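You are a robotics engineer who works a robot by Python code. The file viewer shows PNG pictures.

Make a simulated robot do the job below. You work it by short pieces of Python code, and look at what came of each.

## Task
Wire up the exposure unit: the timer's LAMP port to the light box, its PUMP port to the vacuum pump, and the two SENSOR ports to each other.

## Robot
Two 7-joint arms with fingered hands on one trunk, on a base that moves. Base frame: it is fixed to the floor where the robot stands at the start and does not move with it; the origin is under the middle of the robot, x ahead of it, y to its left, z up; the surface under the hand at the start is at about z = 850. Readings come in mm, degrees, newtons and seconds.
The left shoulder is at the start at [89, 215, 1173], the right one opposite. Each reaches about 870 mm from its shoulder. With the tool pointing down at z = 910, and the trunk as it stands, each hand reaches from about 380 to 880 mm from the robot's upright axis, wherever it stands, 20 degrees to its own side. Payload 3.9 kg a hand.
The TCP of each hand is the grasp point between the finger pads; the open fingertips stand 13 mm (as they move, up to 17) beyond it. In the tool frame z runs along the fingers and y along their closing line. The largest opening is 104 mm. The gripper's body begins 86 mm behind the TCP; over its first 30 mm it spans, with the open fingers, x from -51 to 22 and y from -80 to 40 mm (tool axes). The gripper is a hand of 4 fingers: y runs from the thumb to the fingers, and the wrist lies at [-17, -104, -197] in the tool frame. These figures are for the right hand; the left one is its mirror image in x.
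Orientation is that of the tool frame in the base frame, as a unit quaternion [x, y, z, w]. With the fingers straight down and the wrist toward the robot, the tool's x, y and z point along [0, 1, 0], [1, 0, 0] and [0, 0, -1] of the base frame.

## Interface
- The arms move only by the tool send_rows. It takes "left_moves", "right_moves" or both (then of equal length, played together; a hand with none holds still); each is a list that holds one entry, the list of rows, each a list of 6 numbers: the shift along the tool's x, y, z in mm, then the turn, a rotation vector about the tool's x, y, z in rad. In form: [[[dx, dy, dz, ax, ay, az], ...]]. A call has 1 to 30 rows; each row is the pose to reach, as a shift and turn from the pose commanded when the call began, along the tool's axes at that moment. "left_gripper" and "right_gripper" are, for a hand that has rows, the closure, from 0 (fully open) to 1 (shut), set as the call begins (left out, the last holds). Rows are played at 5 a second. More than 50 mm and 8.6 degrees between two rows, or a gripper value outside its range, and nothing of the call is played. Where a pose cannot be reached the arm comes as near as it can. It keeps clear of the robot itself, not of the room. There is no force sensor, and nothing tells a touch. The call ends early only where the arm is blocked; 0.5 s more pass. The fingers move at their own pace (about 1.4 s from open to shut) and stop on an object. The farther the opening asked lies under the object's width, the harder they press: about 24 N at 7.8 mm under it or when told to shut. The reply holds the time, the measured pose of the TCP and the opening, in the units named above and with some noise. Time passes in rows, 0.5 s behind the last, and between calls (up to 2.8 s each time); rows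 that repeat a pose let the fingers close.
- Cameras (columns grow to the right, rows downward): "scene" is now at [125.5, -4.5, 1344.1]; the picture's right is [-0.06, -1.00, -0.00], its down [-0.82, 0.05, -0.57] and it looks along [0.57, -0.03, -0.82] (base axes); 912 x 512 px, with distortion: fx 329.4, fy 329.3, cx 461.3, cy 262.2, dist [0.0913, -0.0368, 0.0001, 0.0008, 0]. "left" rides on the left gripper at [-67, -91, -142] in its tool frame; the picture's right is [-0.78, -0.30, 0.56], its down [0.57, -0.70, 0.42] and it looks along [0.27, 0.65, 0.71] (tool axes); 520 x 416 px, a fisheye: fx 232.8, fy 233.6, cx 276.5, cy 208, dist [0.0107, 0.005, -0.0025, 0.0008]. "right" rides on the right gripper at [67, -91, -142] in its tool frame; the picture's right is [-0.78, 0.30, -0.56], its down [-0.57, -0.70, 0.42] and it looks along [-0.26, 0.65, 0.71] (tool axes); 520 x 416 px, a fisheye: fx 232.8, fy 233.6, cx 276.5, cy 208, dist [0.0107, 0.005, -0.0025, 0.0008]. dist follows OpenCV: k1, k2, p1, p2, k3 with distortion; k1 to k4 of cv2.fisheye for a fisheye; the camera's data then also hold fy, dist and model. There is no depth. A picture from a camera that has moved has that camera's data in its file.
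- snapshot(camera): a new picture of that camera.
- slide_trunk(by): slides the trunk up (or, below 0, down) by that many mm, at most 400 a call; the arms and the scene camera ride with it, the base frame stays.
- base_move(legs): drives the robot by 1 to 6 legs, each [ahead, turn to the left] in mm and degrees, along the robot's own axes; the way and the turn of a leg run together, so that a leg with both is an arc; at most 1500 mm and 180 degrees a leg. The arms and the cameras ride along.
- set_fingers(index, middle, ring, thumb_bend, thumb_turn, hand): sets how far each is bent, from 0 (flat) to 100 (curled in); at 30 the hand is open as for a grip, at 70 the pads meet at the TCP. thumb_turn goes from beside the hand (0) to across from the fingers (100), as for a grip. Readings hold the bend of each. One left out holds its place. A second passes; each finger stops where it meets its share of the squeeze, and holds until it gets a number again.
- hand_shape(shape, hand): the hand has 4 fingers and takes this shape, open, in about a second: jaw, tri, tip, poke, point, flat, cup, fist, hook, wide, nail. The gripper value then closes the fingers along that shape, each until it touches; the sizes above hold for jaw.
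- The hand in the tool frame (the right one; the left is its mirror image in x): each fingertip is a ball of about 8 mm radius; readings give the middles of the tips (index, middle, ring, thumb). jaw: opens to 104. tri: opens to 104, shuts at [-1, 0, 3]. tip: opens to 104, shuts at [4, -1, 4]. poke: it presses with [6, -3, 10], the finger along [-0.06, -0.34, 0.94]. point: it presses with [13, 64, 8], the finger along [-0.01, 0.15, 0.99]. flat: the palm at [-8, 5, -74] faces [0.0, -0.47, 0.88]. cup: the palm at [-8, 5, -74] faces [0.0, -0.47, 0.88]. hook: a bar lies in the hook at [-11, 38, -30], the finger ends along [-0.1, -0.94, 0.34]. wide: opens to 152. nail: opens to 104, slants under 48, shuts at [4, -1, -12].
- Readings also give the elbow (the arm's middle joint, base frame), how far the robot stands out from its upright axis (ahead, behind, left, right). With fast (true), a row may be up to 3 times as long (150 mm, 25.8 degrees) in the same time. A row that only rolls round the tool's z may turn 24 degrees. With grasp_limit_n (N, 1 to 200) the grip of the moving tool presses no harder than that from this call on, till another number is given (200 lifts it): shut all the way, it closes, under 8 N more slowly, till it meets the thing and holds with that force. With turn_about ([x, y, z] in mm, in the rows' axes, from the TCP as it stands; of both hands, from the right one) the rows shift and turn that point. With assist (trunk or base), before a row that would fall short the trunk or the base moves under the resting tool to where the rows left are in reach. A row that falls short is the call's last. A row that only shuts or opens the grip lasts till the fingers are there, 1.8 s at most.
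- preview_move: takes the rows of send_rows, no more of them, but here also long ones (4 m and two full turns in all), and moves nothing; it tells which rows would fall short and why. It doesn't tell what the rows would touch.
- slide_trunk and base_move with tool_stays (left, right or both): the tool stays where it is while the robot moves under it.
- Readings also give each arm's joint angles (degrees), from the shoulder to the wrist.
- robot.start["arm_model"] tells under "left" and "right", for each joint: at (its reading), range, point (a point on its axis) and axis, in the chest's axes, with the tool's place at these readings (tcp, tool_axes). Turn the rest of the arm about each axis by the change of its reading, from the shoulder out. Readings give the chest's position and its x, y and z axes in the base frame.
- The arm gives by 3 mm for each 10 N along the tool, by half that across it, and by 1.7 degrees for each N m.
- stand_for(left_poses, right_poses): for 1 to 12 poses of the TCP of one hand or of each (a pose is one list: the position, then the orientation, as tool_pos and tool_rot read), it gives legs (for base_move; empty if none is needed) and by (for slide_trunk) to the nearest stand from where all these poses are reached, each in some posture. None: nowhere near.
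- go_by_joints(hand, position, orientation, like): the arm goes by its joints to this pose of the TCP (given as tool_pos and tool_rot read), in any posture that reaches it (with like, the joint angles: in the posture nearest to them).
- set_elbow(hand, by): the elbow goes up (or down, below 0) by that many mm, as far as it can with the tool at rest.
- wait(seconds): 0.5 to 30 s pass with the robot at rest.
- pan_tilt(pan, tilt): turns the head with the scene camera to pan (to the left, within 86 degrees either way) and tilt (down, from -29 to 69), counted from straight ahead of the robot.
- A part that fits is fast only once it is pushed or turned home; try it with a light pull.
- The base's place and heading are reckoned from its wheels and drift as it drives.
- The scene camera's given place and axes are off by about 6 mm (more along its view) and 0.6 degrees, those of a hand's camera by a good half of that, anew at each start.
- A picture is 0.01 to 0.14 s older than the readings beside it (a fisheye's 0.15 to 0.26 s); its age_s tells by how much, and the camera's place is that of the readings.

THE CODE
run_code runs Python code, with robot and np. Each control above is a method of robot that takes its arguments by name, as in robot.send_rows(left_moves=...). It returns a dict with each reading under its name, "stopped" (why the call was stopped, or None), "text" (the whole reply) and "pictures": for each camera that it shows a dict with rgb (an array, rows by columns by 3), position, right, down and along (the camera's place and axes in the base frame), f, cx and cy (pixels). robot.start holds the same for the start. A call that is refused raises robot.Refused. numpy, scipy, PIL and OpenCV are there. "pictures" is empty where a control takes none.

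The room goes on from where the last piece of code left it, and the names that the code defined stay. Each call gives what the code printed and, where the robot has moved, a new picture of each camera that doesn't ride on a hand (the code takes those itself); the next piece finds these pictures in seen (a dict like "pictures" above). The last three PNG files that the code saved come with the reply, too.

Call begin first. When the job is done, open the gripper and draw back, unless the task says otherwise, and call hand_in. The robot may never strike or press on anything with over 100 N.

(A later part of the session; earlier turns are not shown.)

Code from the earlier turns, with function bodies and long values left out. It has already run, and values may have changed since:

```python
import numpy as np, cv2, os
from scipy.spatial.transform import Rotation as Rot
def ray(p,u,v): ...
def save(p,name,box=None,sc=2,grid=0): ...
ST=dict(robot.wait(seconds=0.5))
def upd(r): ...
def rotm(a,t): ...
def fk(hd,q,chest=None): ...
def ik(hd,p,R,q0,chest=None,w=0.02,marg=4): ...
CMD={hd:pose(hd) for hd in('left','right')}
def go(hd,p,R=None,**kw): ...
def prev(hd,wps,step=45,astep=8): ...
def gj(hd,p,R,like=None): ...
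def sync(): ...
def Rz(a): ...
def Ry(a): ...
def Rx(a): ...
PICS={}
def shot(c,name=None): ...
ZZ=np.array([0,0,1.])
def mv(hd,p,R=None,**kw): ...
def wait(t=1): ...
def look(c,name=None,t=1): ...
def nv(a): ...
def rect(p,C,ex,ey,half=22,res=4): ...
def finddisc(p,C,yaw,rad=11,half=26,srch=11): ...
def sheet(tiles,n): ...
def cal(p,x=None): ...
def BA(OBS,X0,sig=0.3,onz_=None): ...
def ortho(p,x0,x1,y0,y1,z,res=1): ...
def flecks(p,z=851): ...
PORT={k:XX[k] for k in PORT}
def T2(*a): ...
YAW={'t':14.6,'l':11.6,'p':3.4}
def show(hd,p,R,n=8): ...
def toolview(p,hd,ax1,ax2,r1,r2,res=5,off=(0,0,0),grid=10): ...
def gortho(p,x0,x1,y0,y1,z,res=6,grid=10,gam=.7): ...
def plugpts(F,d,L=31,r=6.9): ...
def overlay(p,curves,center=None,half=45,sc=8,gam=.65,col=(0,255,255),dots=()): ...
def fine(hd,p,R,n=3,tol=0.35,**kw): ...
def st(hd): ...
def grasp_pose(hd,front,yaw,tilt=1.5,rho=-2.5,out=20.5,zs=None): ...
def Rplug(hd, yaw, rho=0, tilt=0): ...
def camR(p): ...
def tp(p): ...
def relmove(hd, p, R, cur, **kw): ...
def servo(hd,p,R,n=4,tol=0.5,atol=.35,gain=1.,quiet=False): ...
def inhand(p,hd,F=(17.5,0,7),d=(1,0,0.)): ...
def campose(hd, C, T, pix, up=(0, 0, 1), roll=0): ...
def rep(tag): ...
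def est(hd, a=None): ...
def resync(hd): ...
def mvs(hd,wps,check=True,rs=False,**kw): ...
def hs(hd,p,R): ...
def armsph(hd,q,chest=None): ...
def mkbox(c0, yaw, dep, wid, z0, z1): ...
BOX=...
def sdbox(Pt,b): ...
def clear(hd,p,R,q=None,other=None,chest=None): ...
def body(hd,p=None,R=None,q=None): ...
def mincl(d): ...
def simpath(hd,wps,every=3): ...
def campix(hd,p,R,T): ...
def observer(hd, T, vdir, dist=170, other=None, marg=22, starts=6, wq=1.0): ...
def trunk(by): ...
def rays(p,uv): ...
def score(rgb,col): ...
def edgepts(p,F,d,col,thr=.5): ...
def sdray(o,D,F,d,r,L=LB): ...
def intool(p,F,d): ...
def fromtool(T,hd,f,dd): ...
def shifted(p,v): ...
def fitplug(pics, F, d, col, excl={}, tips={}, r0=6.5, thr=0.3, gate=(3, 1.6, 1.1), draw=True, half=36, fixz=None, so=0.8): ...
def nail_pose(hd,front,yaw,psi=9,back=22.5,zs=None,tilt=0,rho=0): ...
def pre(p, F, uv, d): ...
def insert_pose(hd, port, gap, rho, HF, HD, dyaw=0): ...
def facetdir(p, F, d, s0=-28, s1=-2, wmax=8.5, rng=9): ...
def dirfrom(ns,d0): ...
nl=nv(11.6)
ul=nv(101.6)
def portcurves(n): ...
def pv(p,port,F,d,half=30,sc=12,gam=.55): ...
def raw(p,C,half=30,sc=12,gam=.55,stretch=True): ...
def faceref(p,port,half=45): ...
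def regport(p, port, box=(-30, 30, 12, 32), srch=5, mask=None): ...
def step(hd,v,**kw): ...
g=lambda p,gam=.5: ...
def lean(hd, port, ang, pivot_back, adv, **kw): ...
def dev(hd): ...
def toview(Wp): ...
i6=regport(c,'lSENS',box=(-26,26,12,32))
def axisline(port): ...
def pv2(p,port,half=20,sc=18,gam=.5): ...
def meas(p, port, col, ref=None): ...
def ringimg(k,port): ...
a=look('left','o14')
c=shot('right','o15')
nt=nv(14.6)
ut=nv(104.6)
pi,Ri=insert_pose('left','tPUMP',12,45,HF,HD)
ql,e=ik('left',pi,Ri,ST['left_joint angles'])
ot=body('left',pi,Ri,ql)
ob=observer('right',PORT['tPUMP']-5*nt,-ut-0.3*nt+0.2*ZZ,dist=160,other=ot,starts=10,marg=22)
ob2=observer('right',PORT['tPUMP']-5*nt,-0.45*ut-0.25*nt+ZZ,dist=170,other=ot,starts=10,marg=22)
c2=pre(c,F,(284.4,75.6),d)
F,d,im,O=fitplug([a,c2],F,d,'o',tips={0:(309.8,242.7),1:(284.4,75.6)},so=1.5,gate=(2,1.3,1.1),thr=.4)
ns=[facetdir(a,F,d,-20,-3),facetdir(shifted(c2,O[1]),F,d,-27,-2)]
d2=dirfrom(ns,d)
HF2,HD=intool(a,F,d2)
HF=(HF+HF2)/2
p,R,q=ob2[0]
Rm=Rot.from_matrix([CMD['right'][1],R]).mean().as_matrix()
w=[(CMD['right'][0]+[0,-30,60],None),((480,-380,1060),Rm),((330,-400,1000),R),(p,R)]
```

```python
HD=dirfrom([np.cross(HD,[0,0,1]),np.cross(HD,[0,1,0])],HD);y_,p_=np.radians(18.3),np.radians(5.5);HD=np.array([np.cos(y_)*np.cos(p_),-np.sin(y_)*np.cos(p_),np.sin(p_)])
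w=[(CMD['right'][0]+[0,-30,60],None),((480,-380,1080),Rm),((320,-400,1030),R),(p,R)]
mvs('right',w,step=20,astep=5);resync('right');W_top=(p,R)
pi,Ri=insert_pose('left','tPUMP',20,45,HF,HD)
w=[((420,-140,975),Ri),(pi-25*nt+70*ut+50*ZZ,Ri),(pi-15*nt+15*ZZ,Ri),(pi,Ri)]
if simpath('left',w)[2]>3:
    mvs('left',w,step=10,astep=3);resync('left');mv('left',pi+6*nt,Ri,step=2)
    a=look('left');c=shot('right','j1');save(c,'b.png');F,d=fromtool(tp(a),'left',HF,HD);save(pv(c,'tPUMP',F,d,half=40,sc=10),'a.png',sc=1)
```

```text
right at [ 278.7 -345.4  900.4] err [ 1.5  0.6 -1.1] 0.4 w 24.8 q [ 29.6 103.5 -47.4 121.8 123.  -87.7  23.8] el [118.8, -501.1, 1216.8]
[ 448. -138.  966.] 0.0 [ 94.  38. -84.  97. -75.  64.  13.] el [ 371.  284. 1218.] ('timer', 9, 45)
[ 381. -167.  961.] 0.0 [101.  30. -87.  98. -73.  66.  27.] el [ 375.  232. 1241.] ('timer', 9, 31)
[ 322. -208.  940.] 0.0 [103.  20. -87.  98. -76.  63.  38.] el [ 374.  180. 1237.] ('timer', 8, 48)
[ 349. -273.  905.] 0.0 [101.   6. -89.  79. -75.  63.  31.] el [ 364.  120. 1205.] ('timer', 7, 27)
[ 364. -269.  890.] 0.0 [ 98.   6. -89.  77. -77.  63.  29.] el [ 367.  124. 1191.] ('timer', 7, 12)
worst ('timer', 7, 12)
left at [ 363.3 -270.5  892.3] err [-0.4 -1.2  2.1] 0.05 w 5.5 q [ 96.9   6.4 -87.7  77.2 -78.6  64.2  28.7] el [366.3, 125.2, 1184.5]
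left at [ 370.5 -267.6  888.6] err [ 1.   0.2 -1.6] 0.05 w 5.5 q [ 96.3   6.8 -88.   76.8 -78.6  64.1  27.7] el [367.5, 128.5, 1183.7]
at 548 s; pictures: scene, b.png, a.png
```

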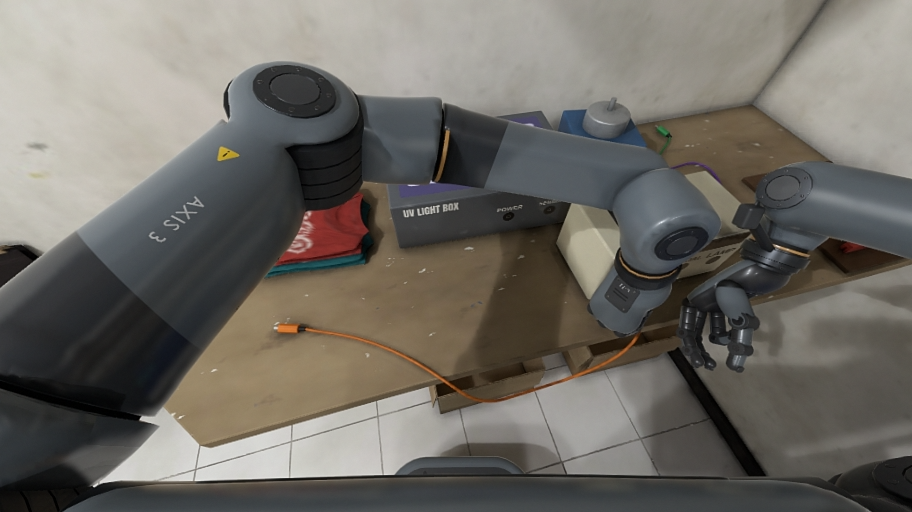

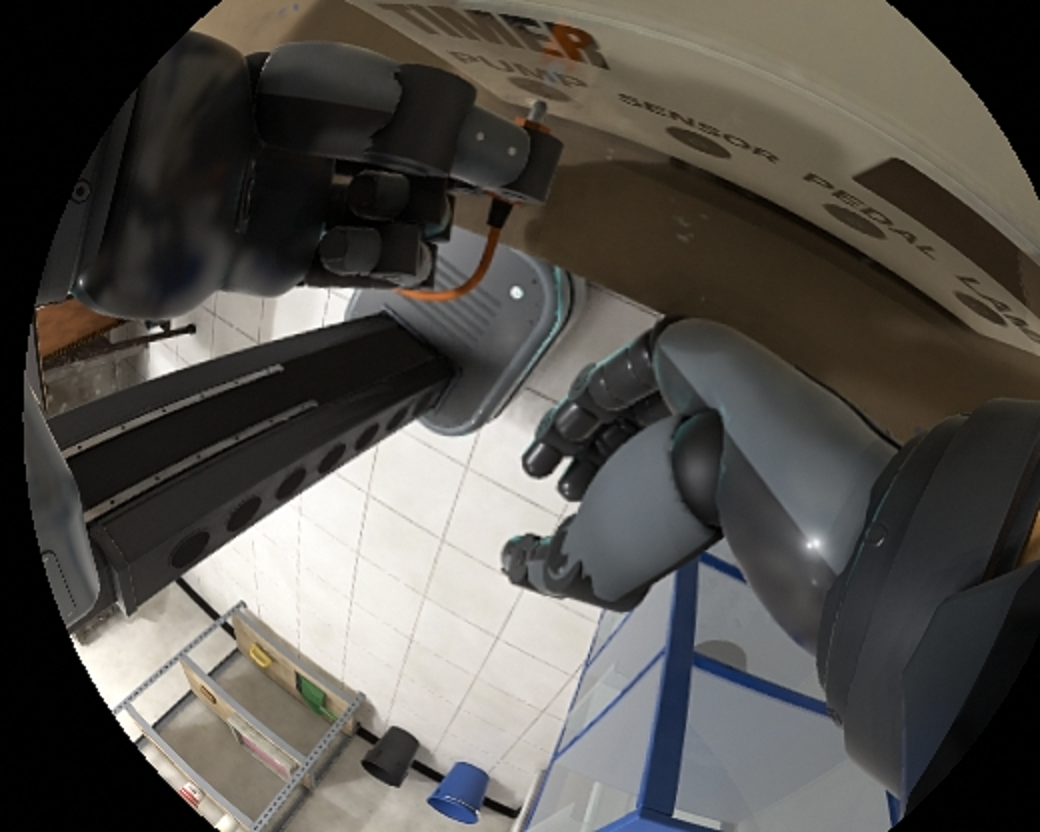

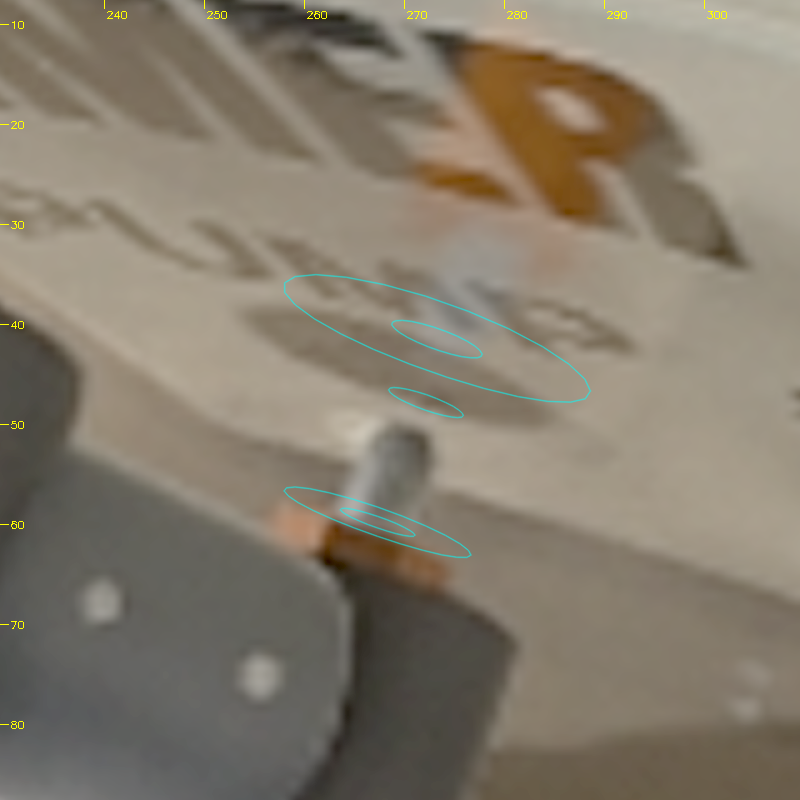

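```python
j1=regport(c,'tPUMP',box=(-26,26,-14,26),srch=8)
p,R,q=ob[2];w=[(p+[-15,-15,10],R),(p,R)]
if simpath('right',w)[2]>12: mvs('right',w,step=12,astep=4)
resync('right');W_side=(p,R)
c=look('right','j2');j2=regport(c,'tPUMP',box=(-26,26,-14,26),srch=8)
save(np.hstack([pv2(j1,'tPUMP',half=30,sc=12,gam=.8),pv2(j2,'tPUMP',half=30,sc=12,gam=.8)]),'a.png',sc=1);save(c,'b.png')
```

```text
port px [268.88  44.47] shift [-4.31  3.04] ncc 0.89
[ 277. -341.  896.] 0.0 [ 35. 104. -57. 119. 127. -86.  25.] el [ 121. -503. 1219.] ('table', 3, 13)
[ 272. -327.  880.] 0.0 [ -0.  97. -24. 111. 134. -88.  34.] el [  98. -511. 1175.] ('table', 3, 3)
[ 267. -313.  863.] 0.0 [-21.  84.  -4. 108. 136. -89.  47.] el [  49. -511. 1120.] ('fan', 15, 3)
[ 280. -293.  848.] 0.0 [-20.  77.  -5. 107. 133. -88.  54.] el [  40. -504. 1086.] ('fan', 15, 11)
worst ('fan', 15, 0)
port px [268.93  44.46] shift [-4.29  3.03] ncc 0.89
at 549 s; pictures: scene, a.png, b.png
```

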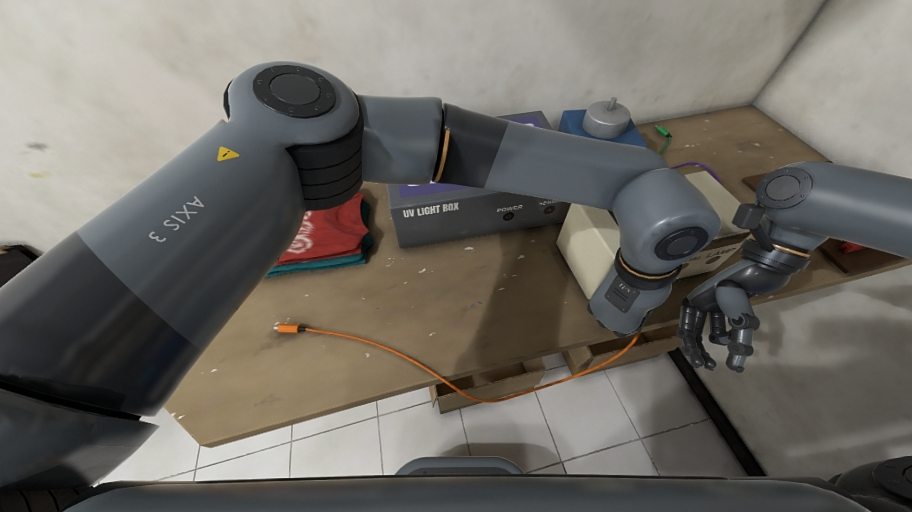

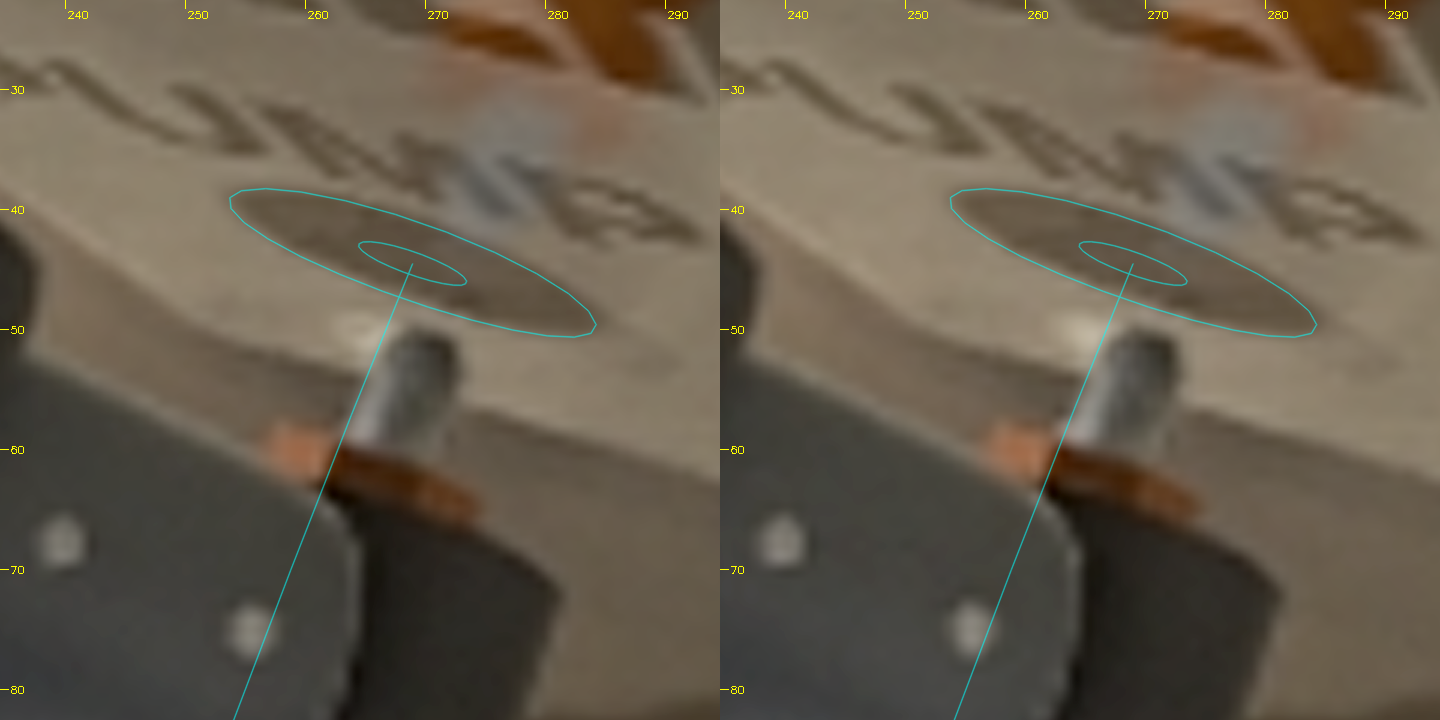

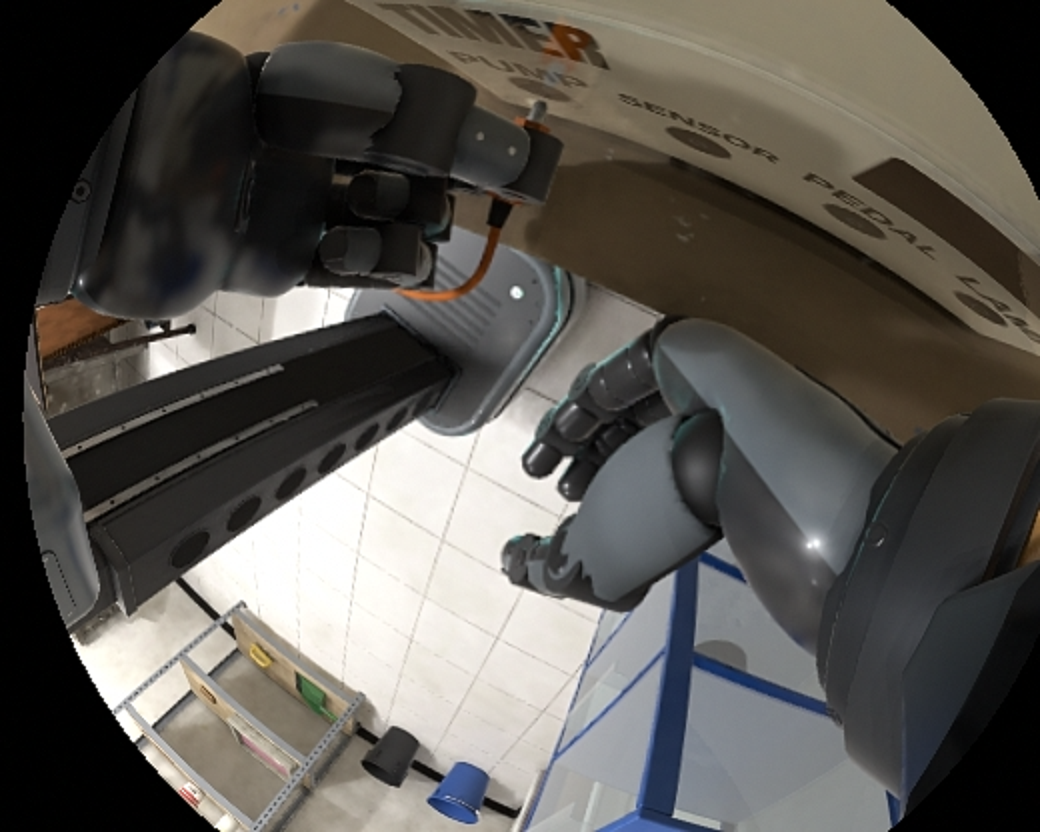

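```python
def viewaxes(p,port):
    n=nv(YAW[port[0]]);v=PORT[port]-cal(p)['position'];v/=np.linalg.norm(v);w=np.cross(v,n);w/=np.linalg.norm(w);return v,w
def pinoff(p,port,uv):
    # offset of a point on the pin's axis from the socket's axis, across this view
    v,w=viewaxes(p,port);o,dr=ray(cal(p),*uv);X=o+dr*np.linalg.norm(PORT[port]-o);u=nv(YAW[port[0]]+90)
    with np.printoptions(precision=2): print('offset',round(float((X-PORT[port])@w),2),'along (left,up)',np.array([w@u,w@ZZ]),'out',round(float((PORT[port]-X)@nv(YAW[port[0]])),1))
    return (X-PORT[port])@w,w
e1,w1=pinoff(j1,'tPUMP',(269.6,52.5))
step('left',-e1*w1+2*nt)
c=look('right','j1');j1=regport(c,'tPUMP',box=(-26,26,-14,26),srch=8);im1=pv2(j1,'tPUMP',half=30,sc=12,gam=.8)
ob=observer('right',PORT['tPUMP']-5*nt,-ut-0.45*nt+0.35*ZZ,dist=190,starts=10,marg=25,wq=3)
for p,R,q in ob[:2]:
    w=[(CMD['right'][0]-20*nt-10*ut,None),(p-20*nt,R),(p,R)];simpath('right',w)
save(im1,'a.png',sc=1)
```

```text
offset 2.58 along (left,up) [-0.91 -0.42] out 5.2
port px [268.92  44.44] shift [-4.3   3.01] ncc 0.83
5.3 [ 23. 100. -63. 103. 156. -79.  15.] tcp [ 262. -324.  857.] uv [153.  84.] dist 191 [-0.15 -0.94  0.31] ('fan', 15, 24)
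5.3 [ 23. 100. -63. 103. 156. -79.  15.] tcp [ 262. -324.  857.] uv [153.  84.] dist 191 [-0.15 -0.94  0.31] ('fan', 15, 24)
5.3 [ 23. 100. -63. 103. 156. -79.  15.] tcp [ 262. -324.  857.] uv [153.  84.] dist 191 [-0.15 -0.94  0.31] ('fan', 15, 24)
[ 262. -360.  901.] 0.0 [  9. 107. -29. 122. 124. -87.  21.] el [ 103. -503. 1228.] ('fan', 15, 21)
[ 252. -345.  879.] 0.0 [-10. 100. -17. 112. 136. -85.  21.] el [  88. -510. 1194.] ('fan', 15, 8)
[ 243. -329.  857.] 0.0 [-28.  81.   0. 105. 136. -91.  30.] el [  28. -507. 1111.] ('fan', 15, 11)
[ 262. -324.  857.] 0.0 [-22.  80.  -4. 104. 136. -91.  32.] el [  42. -507. 1103.] ('fan', 15, 7)
worst ('fan', 15, 0)
[ 262. -360.  901.] 0.0 [  9. 107. -29. 122. 124. -87.  21.] el [ 103. -503. 1228.] ('fan', 15, 21)
[ 252. -345.  879.] 0.0 [-10. 100. -17. 112. 136. -85.  21.] el [  88. -510. 1194.] ('fan', 15, 8)
[ 243. -329.  857.] 0.0 [-28.  81.   0. 105. 136. -91.  30.] el [  28. -507. 1111.] ('fan', 15, 11)
[ 262. -324.  857.] 0.0 [-22.  80.  -4. 104. 136. -91.  32.] el [  42. -507. 1103.] ('fan', 15, 7)
worst ('fan', 15, 0)
at 551 s; pictures: scene, a.png
```

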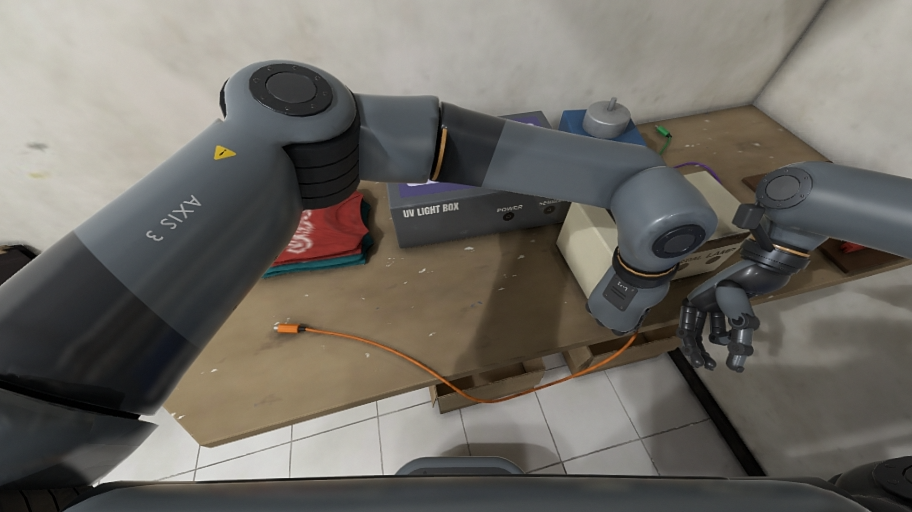

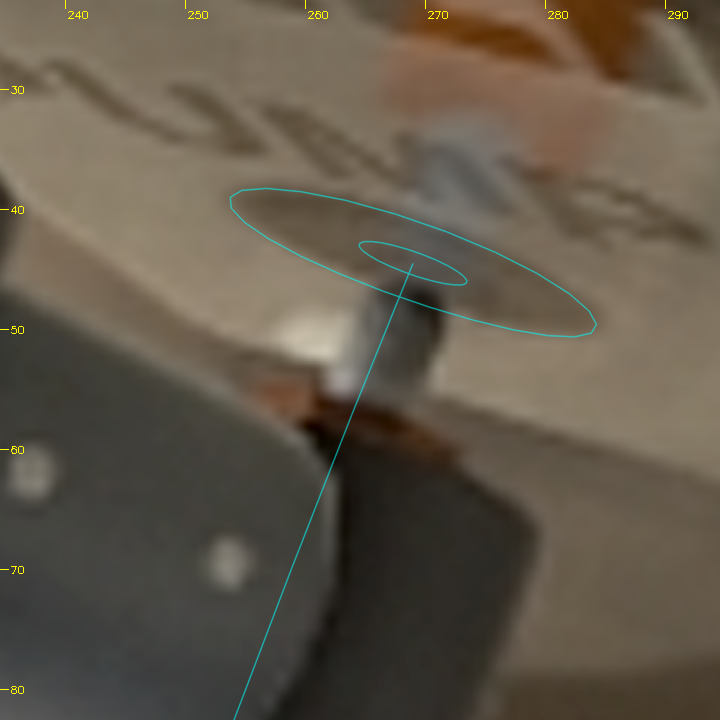

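```python
step('left',-0.4*w1);C0=PORT['tPUMP']-8*nt;ims=[]
for k in range(3):
    step('left',2.0*nt,step=1);c=look('right',t=.5);print(k,meas(c,'tPUMP','o',j1),dev('left'));ims.append(raw(c,C0,half=25,sc=10))
save(sheet(ims,3),'a.png',sc=1)
```

```text
code75:9: RuntimeWarning: invalid value encountered in scalar divide
  return round(float(s_[i]),1),round(float((pw*ww).sum()/pw.sum()),2)
0 (7.8, nan) (array([ 1.1,  0.8, -1.8]), array([-0. , -0.1,  0. ]))
1 (7.3, nan) (array([ 0. , -0.3, -1.5]), array([ 0. , -0.2, -0. ]))
2 (6.0, nan) (array([-1.5,  0. , -0.7]), array([ 0. , -0.1, -0.1]))
at 556 s; pictures: scene, a.png
```

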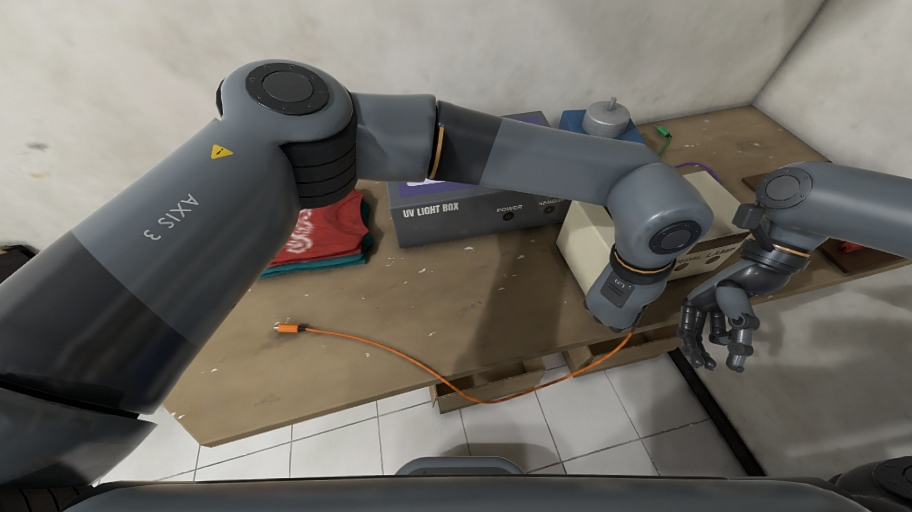

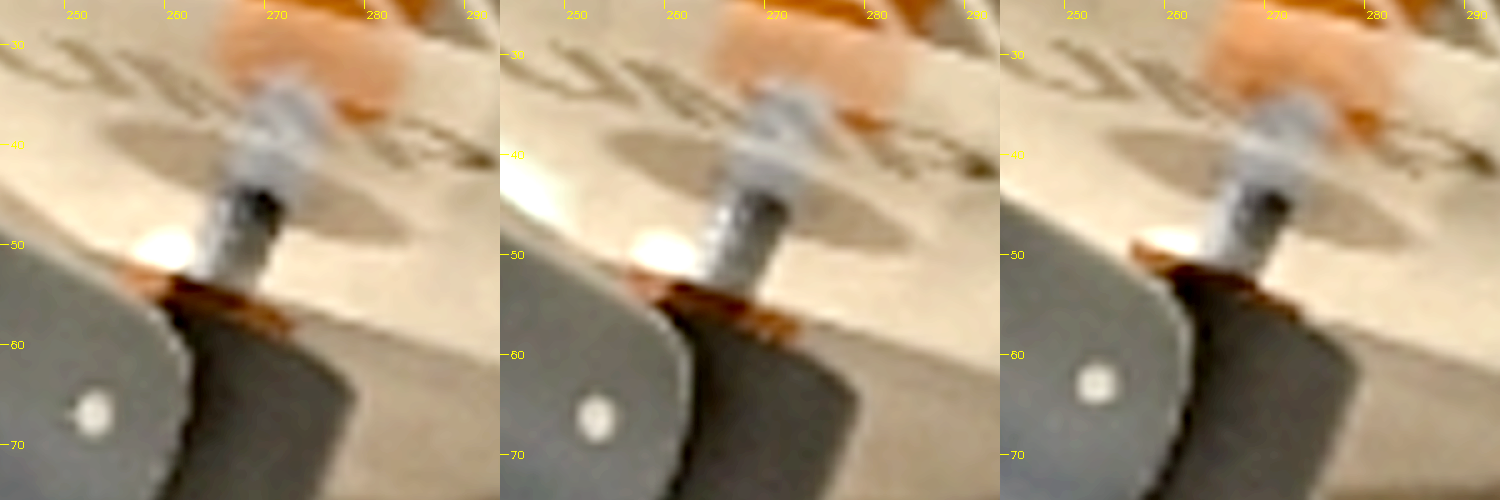

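```python
import warnings;warnings.filterwarnings('ignore')
ims=[];step('left',0.6*ZZ)
for k in range(3):
    step('left',2.0*nt,step=1);c=look('right',t=.5);print(k,meas(c,'tPUMP','o',j1),dev('left'),ST['left_gripper_width']);ims.append(raw(c,C0,half=25,sc=10))
save(sheet(ims,3),'a.png',sc=1);save(c,'b.png',(90,0,330,130),5)
```

```text
0 (5.1, nan) (array([-2.4,  0.3, -1. ]), array([ 0. , -0.1, -0.1])) 5.2
1 (2.7, nan) (array([-2.3,  0.1, -0.3]), array([-0. , -0.1, -0.1])) 5.2
2 (1.8, nan) (array([-3.9, -0.1, -0.2]), array([ 0. , -0.1, -0.1])) 5.2
at 560 s; pictures: scene, a.png, b.png
```

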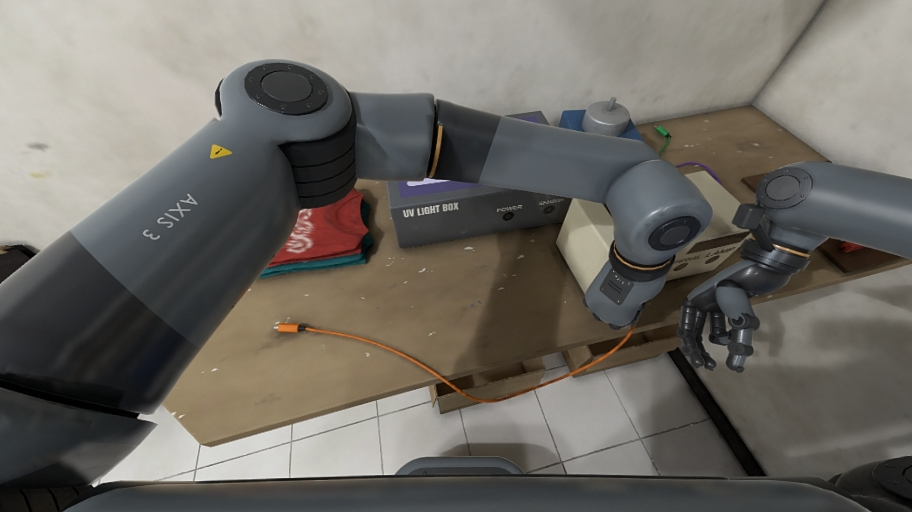

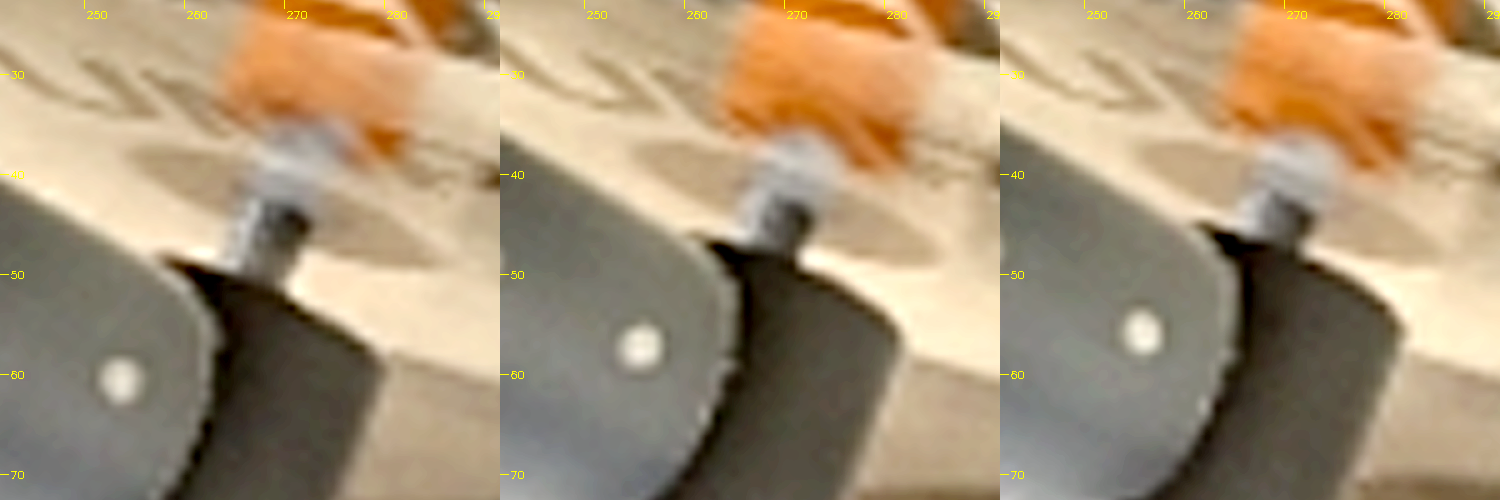

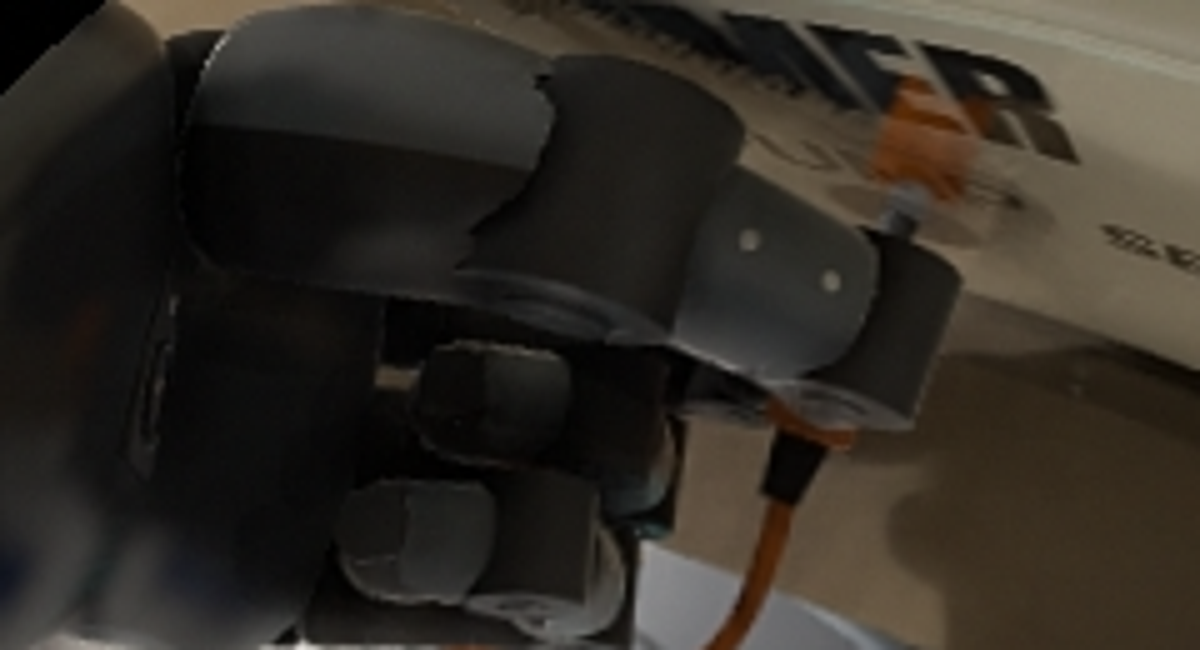

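```python
step('left',-3*nt)
upd(robot.pan_tilt(pan=-86,tilt=20));b=look('scene');upd(robot.pan_tilt(pan=0,tilt=55));c=shot('right')
save(b,'a.png',sc=1.3);save(PICS['o6'],'b.png')
```

```text
at 566 s; pictures: scene, a.png, b.png
```

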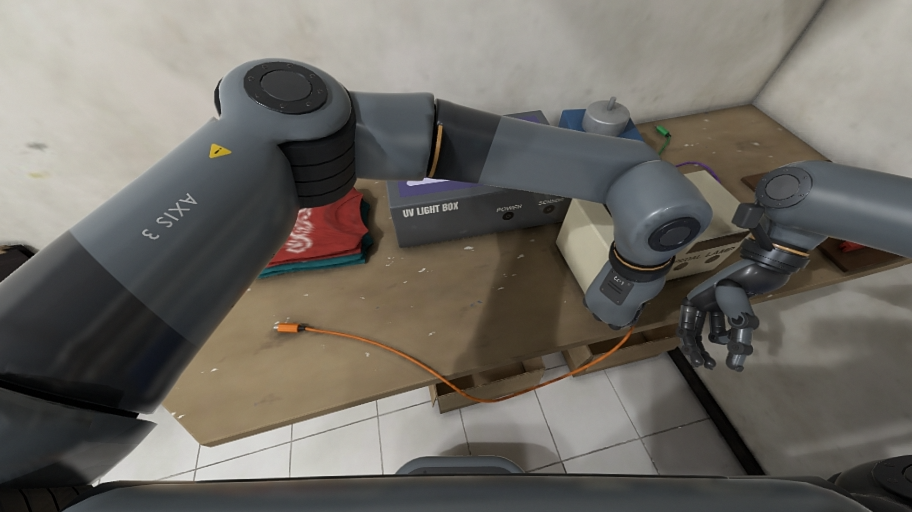

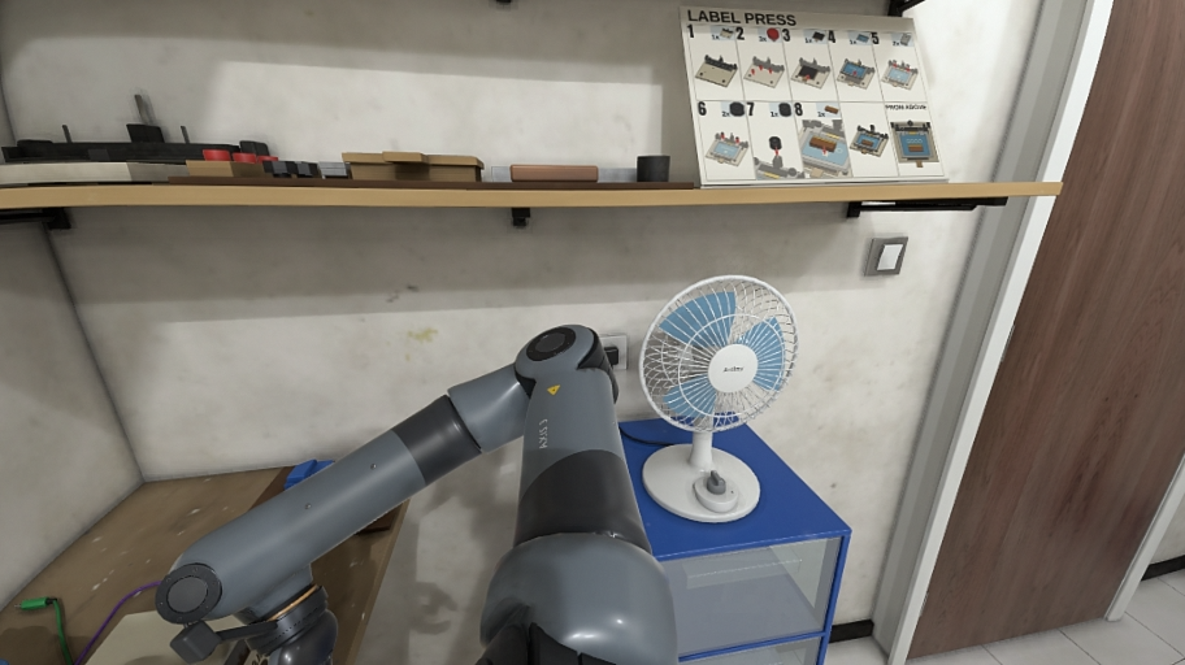

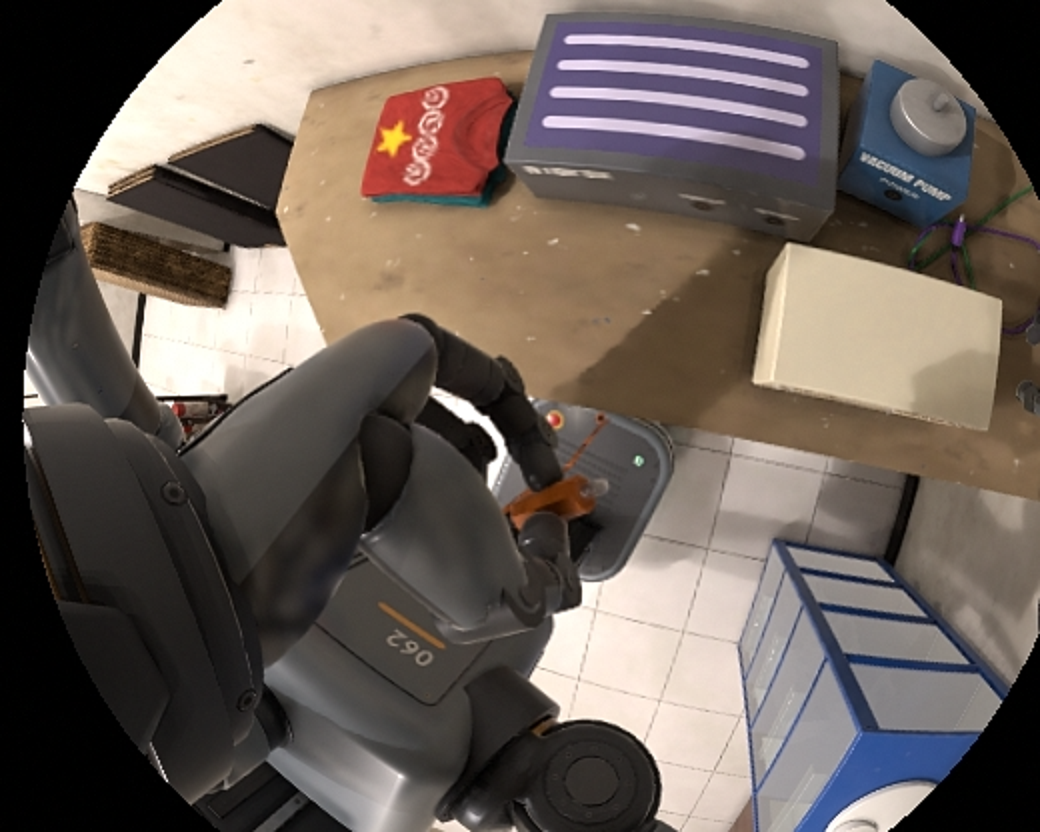

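```python
BOX['fan']=mkbox((-260,-715),14.3,320,300,0,1300)
p,R,q=ob[0];w=[(CMD['right'][0]-15*nt-10*ut,None),(p-15*nt,R),(p,R)]
if simpath('right',w)[2]>15: mvs('right',w,step=12,astep=4)
resync('right');W_side=(p,R)
c=look('right','j3');j3=regport(c,'tPUMP',box=(-26,26,12,30),srch=8);print(meas(c,'tPUMP','o',j3))
save(pv2(j3,'tPUMP',half=45,sc=10,gam=.8),'a.png',sc=1);save(c,'b.png')
```

```text
[ 266. -359.  901.] 0.0 [ 19. 106. -39. 122. 124. -87.  21.] el [ 106. -504. 1225.] ('table', 3, 26)
[ 257. -343.  879.] 0.0 [ -7.  99. -18. 112. 135. -86.  23.] el [  89. -511. 1187.] ('table', 3, 15)
[ 248. -328.  857.] 0.0 [-26.  81.  -1. 105. 136. -91.  31.] el [  31. -508. 1108.] ('table', 3, 39)
[ 262. -324.  857.] 0.0 [-21.  80.  -4. 104. 136. -91.  32.] el [  42. -508. 1101.] ('table', 3, 24)
worst ('table', 3, 14)
port px [269.94  44.2 ] shift [-1.48  4.94] ncc 0.66
(3.3, nan)
at 567 s; pictures: scene, a.png, b.png
```

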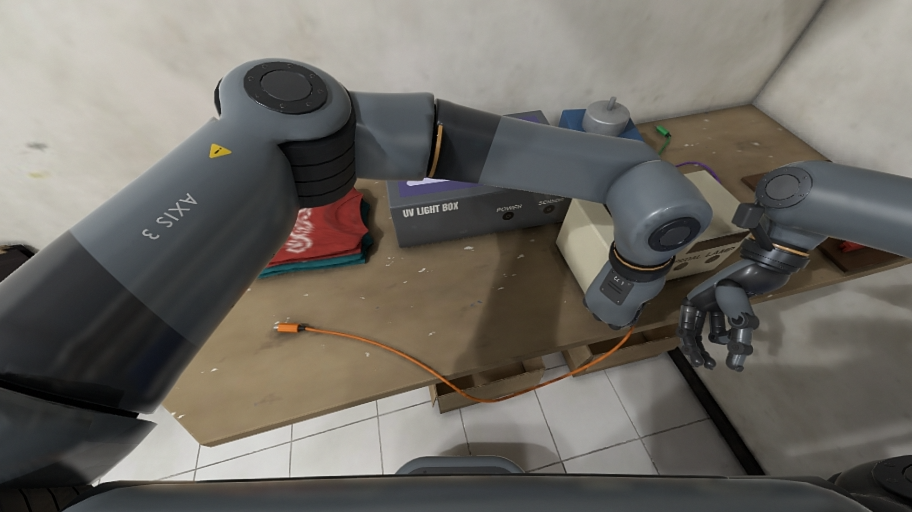

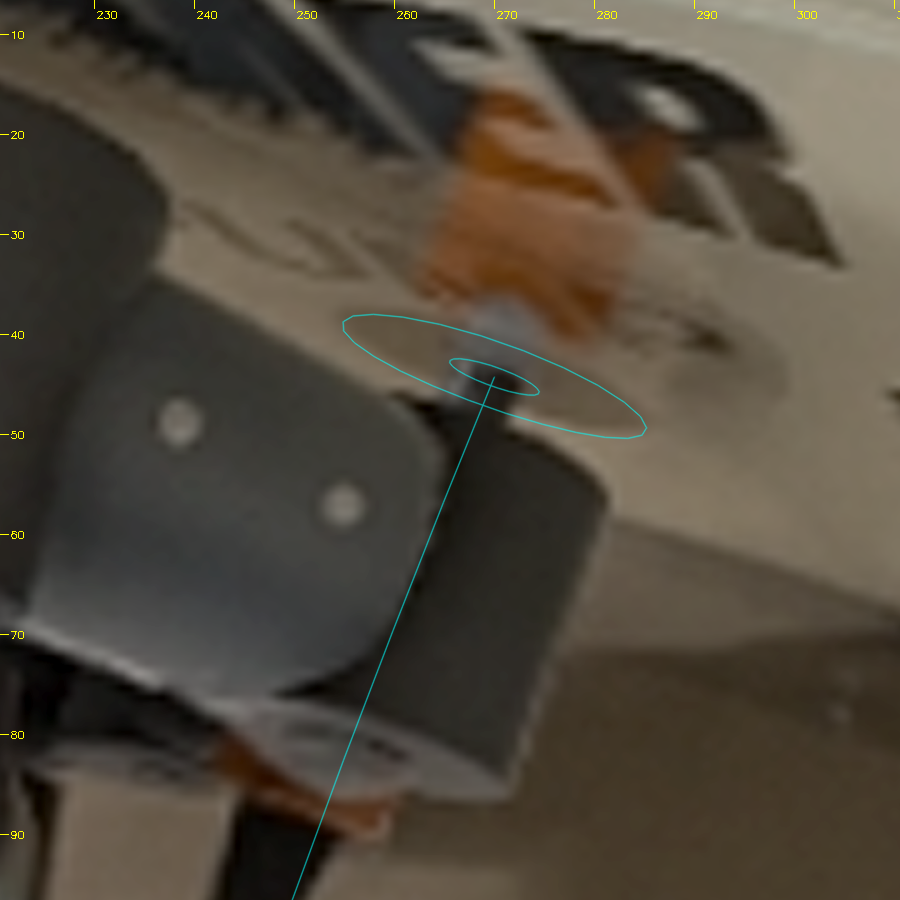

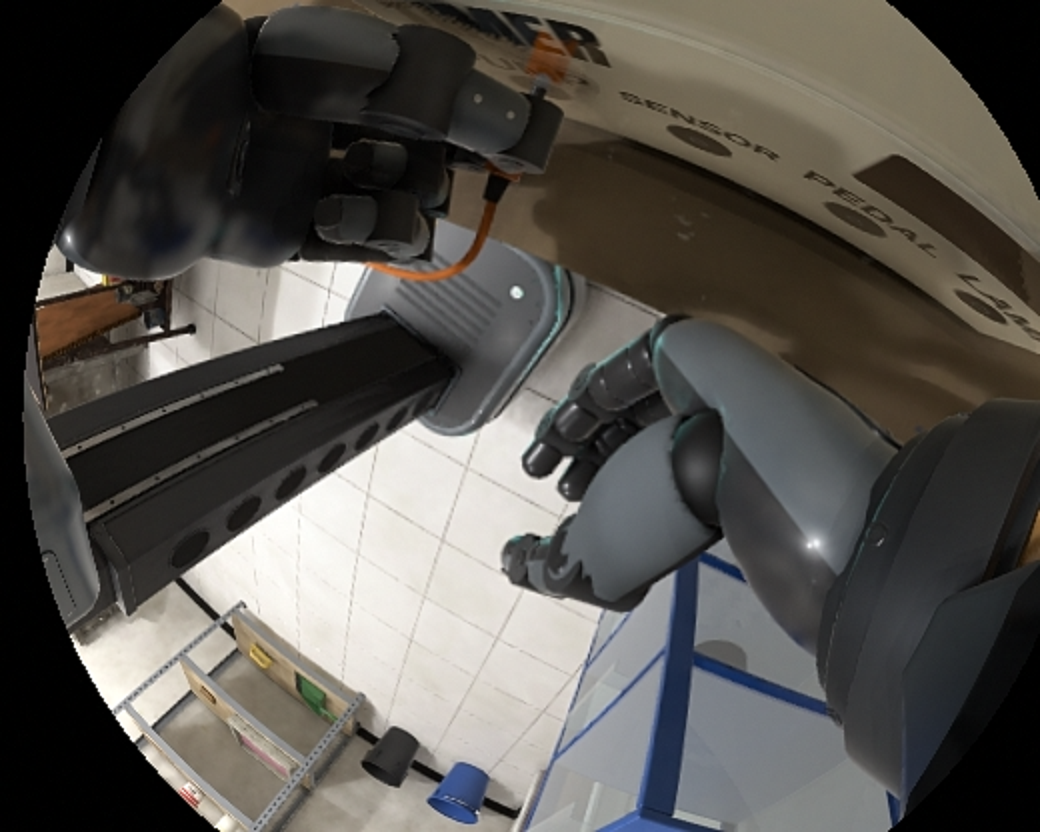

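```python
import inspect,time
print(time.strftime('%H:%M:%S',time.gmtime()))
names='upd pose est resync tp dev st wait shot look cal ray proj onz onplane tri h save sheet gortho overlay raw pv pv2 plugpts portcurves inhand fitplug pre shifted facetdir dirfrom intool fromtool regport pinoff meas nv Rplug grasp_pose nail_pose insert_pose go path mv mvs step lean toview trunk gj prev fk ik iks show simpath clear mincl body observer'.split()
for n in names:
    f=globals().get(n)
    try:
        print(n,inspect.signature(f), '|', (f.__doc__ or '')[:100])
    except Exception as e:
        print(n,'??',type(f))
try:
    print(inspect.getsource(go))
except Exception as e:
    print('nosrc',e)
st()
```

```text
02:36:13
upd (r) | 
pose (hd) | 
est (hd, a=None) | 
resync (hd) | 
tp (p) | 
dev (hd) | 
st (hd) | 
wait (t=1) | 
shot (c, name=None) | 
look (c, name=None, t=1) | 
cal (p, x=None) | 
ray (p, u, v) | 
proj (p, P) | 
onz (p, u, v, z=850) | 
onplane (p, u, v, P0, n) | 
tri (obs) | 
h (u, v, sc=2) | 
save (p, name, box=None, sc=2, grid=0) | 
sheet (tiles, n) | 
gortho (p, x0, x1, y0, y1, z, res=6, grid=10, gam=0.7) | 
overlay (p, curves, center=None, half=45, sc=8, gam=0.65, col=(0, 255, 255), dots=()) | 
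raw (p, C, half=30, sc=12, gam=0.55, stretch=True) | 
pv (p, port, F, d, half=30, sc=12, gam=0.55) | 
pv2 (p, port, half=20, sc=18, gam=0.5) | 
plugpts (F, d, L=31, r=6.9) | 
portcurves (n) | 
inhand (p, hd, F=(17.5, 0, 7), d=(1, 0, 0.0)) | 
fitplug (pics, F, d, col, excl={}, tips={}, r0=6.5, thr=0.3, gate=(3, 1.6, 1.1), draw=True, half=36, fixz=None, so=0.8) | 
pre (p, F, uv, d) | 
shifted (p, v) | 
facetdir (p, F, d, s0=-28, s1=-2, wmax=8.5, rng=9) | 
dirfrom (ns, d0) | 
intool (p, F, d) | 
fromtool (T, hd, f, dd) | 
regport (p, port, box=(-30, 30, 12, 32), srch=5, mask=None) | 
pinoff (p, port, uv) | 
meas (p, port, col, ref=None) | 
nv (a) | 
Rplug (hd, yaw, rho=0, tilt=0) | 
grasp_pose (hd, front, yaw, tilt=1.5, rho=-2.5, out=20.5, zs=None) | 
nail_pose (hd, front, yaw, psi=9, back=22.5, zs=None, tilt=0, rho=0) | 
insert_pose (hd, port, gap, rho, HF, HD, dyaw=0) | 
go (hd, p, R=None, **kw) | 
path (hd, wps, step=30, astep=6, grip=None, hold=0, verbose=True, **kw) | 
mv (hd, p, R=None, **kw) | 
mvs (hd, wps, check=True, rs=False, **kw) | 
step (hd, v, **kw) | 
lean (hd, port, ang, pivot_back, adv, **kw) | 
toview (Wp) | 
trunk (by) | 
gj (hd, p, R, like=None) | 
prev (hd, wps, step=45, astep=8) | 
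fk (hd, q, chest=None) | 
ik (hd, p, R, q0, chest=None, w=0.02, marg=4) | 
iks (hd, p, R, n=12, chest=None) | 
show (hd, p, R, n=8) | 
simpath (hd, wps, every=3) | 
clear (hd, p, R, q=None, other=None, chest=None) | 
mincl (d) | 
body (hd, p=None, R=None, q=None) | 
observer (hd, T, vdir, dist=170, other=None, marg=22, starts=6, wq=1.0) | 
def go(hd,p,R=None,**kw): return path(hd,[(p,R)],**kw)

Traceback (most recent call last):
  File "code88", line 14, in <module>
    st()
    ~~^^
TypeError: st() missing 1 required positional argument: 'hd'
at 567 s; pictures: none, as the robot has not moved
```

```python
print(BOX)
print(HF,HD); print(CMD); print(PORT,YAW); print(ob[0])
st('left');st('right')
```

```text
{'timer': (array([ 487.7, -318.1,  910.8]), array([[ 1. ,  0.3,  0. ],
       [-0.3,  1. ,  0. ],
       [ 0. ,  0. ,  1. ]]), array([ 63.5, 120. ,  60.8])), 'light': (array([648.7, -31.3, 905.8]), array([[ 1. ,  0.2,  0. ],
       [-0.2,  1. ,  0. ],
       [ 0. ,  0. ,  1. ]]), array([108. , 168.5,  55.8])), 'pump': (array([ 726.1, -284.6,  906.2]), array([[ 1. ,  0.1,  0. ],
       [-0.1,  1. ,  0. ],
       [ 0. ,  0. ,  1. ]]), array([64. , 62.5, 56.2])), 'cyl': (array([ 729.4, -281.4,  992.5]), array([[ 1. ,  0.1,  0. ],
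       [-0.1,  1. ,  0. ],
       [ 0. ,  0. ,  1. ]]), array([42. , 42. , 42.5])), 'table': (array([547.3, -52.6, 837.2]), array([[ 1. ,  0.3,  0. ],
       [-0.3,  1. ,  0. ],
       [ 0. ,  0. ,  1. ]]), array([250. , 780. ,  12.2])), 'board': (array([ 594.9, -726. ,  870. ]), array([[ 1. ,  0.3,  0. ],
       [-0.3,  1. ,  0. ],
       [ 0. ,  0. ,  1. ]]), array([122.5, 105. ,  20. ])), 'wallB': (array([ 929.3, -139.5, 1250. ]), array([[ 1. ,  0.2,  0. ],
       [-0.2,  1. ,  0. ],
       [ 0. ,  0. ,  1. ]]), array([ 100., 1200., 1250.])), 'wallR': (array([  297. , -1026.2,  1250. ]), array([[ 1. ,  0.2,  0. ],
       [-0.2,  1. ,  0. ],
       [ 0. ,  0. ,  1. ]]), array([ 900.,  100., 1250.])), 'shelf': (array([ 291.2, -759.2, 1432.5]), array([[ 1. ,  0.2,  0. ],
       [-0.2,  1. ,  0. ],
       [ 0. ,  0. ,  1. ]]), array([670. , 170. ,  67.5])), 'fan': (array([ -67.9, -820.8,  650. ]), array([[ 1. ,  0.2,  0. ],
       [-0.2,  1. ,  0. ],
       [ 0. ,  0. ,  1. ]]), array([160., 150., 650.])), 'cab': (array([ -86.8, -834.4,  435. ]), array([[ 1. ,  0.2,  0. ],
       [-0.2,  1. ,  0. ],
       [ 0. ,  0. ,  1. ]]), array([200., 200., 435.])), 'shirt': (array([538.4, 288.9, 867.5]), array([[ 1. ,  0.2,  0. ],
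       [-0.2,  1. ,  0. ],
       [ 0. ,  0. ,  1. ]]), array([ 85. , 107.5,  17.5]))}
[23.9 -8.2 -8.7] [ 0.9 -0.3  0.1]
{'left': (array([ 379.4, -262.4,  892.1]), array([[-0.8, -0.5,  0.3],
       [-0.5,  0.6, -0.7],
       [ 0.2, -0.7, -0.7]])), 'right': (array([ 277.9, -347. ,  901.4]), array([[ 0.1,  0.4, -0.9],
       [ 1. ,  0.2,  0.2],
       [ 0.3, -0.9, -0.3]]))}
{'tPUMP': array([ 404.5, -250.7,  898.3]), 'tSENS': array([ 419. , -306. ,  898.2]), 'tPED': array([ 433.1, -360.1,  898.1]), 'tLAMP': array([ 447.3, -415.2,  898.2]), 'lPOW': array([549.3, -91.9, 898.2]), 'pPOW': array([ 662.1, -288. ,  898.3]), 'lSENS': array([ 565.4, -170. ,  898.3])} {'t': 14.6, 'l': 11.6, 'p': 3.4}
(array([ 262.2, -323.9,  857.5]), array([[ 0.7,  0.3, -0.6],
       [ 0.5,  0.4,  0.8],
       [ 0.5, -0.9,  0.1]]), array([ 23.3,  99.7, -63.1, 103. , 156. , -79.2,  15.3]))
left [ 378.2 -262.2  890.9] w 5.3 [[-7.6, 8.1, -11.8], [10.9, -3.7, -57.3], [30.5, -5.8, -64.0], [-0.3, -13.6, -12.4]] [75.0, 100.0, 100.0, 50.0, 100.0]
right [ 278.7 -346.9  901.3] w 24.8 [[8.0, 21.3, 3.5], [-11.1, 21.4, 3.4], [-30.5, -6.8, -54.2], [-0.6, -22.7, 2.8]] [59.0, 60.0, 95.0, 61.0, 100.0]
at 567 s; pictures: none, as the robot has not moved
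```

```python
pr=shot('right','c1r');pl=shot('left','c1l');ps=shot('scene','c1s')
save(pr,'a.png');save(pl,'b.png');save(ps,'c.png')
```

```text
at 567 s; pictures: a.png, b.png, c.png
```

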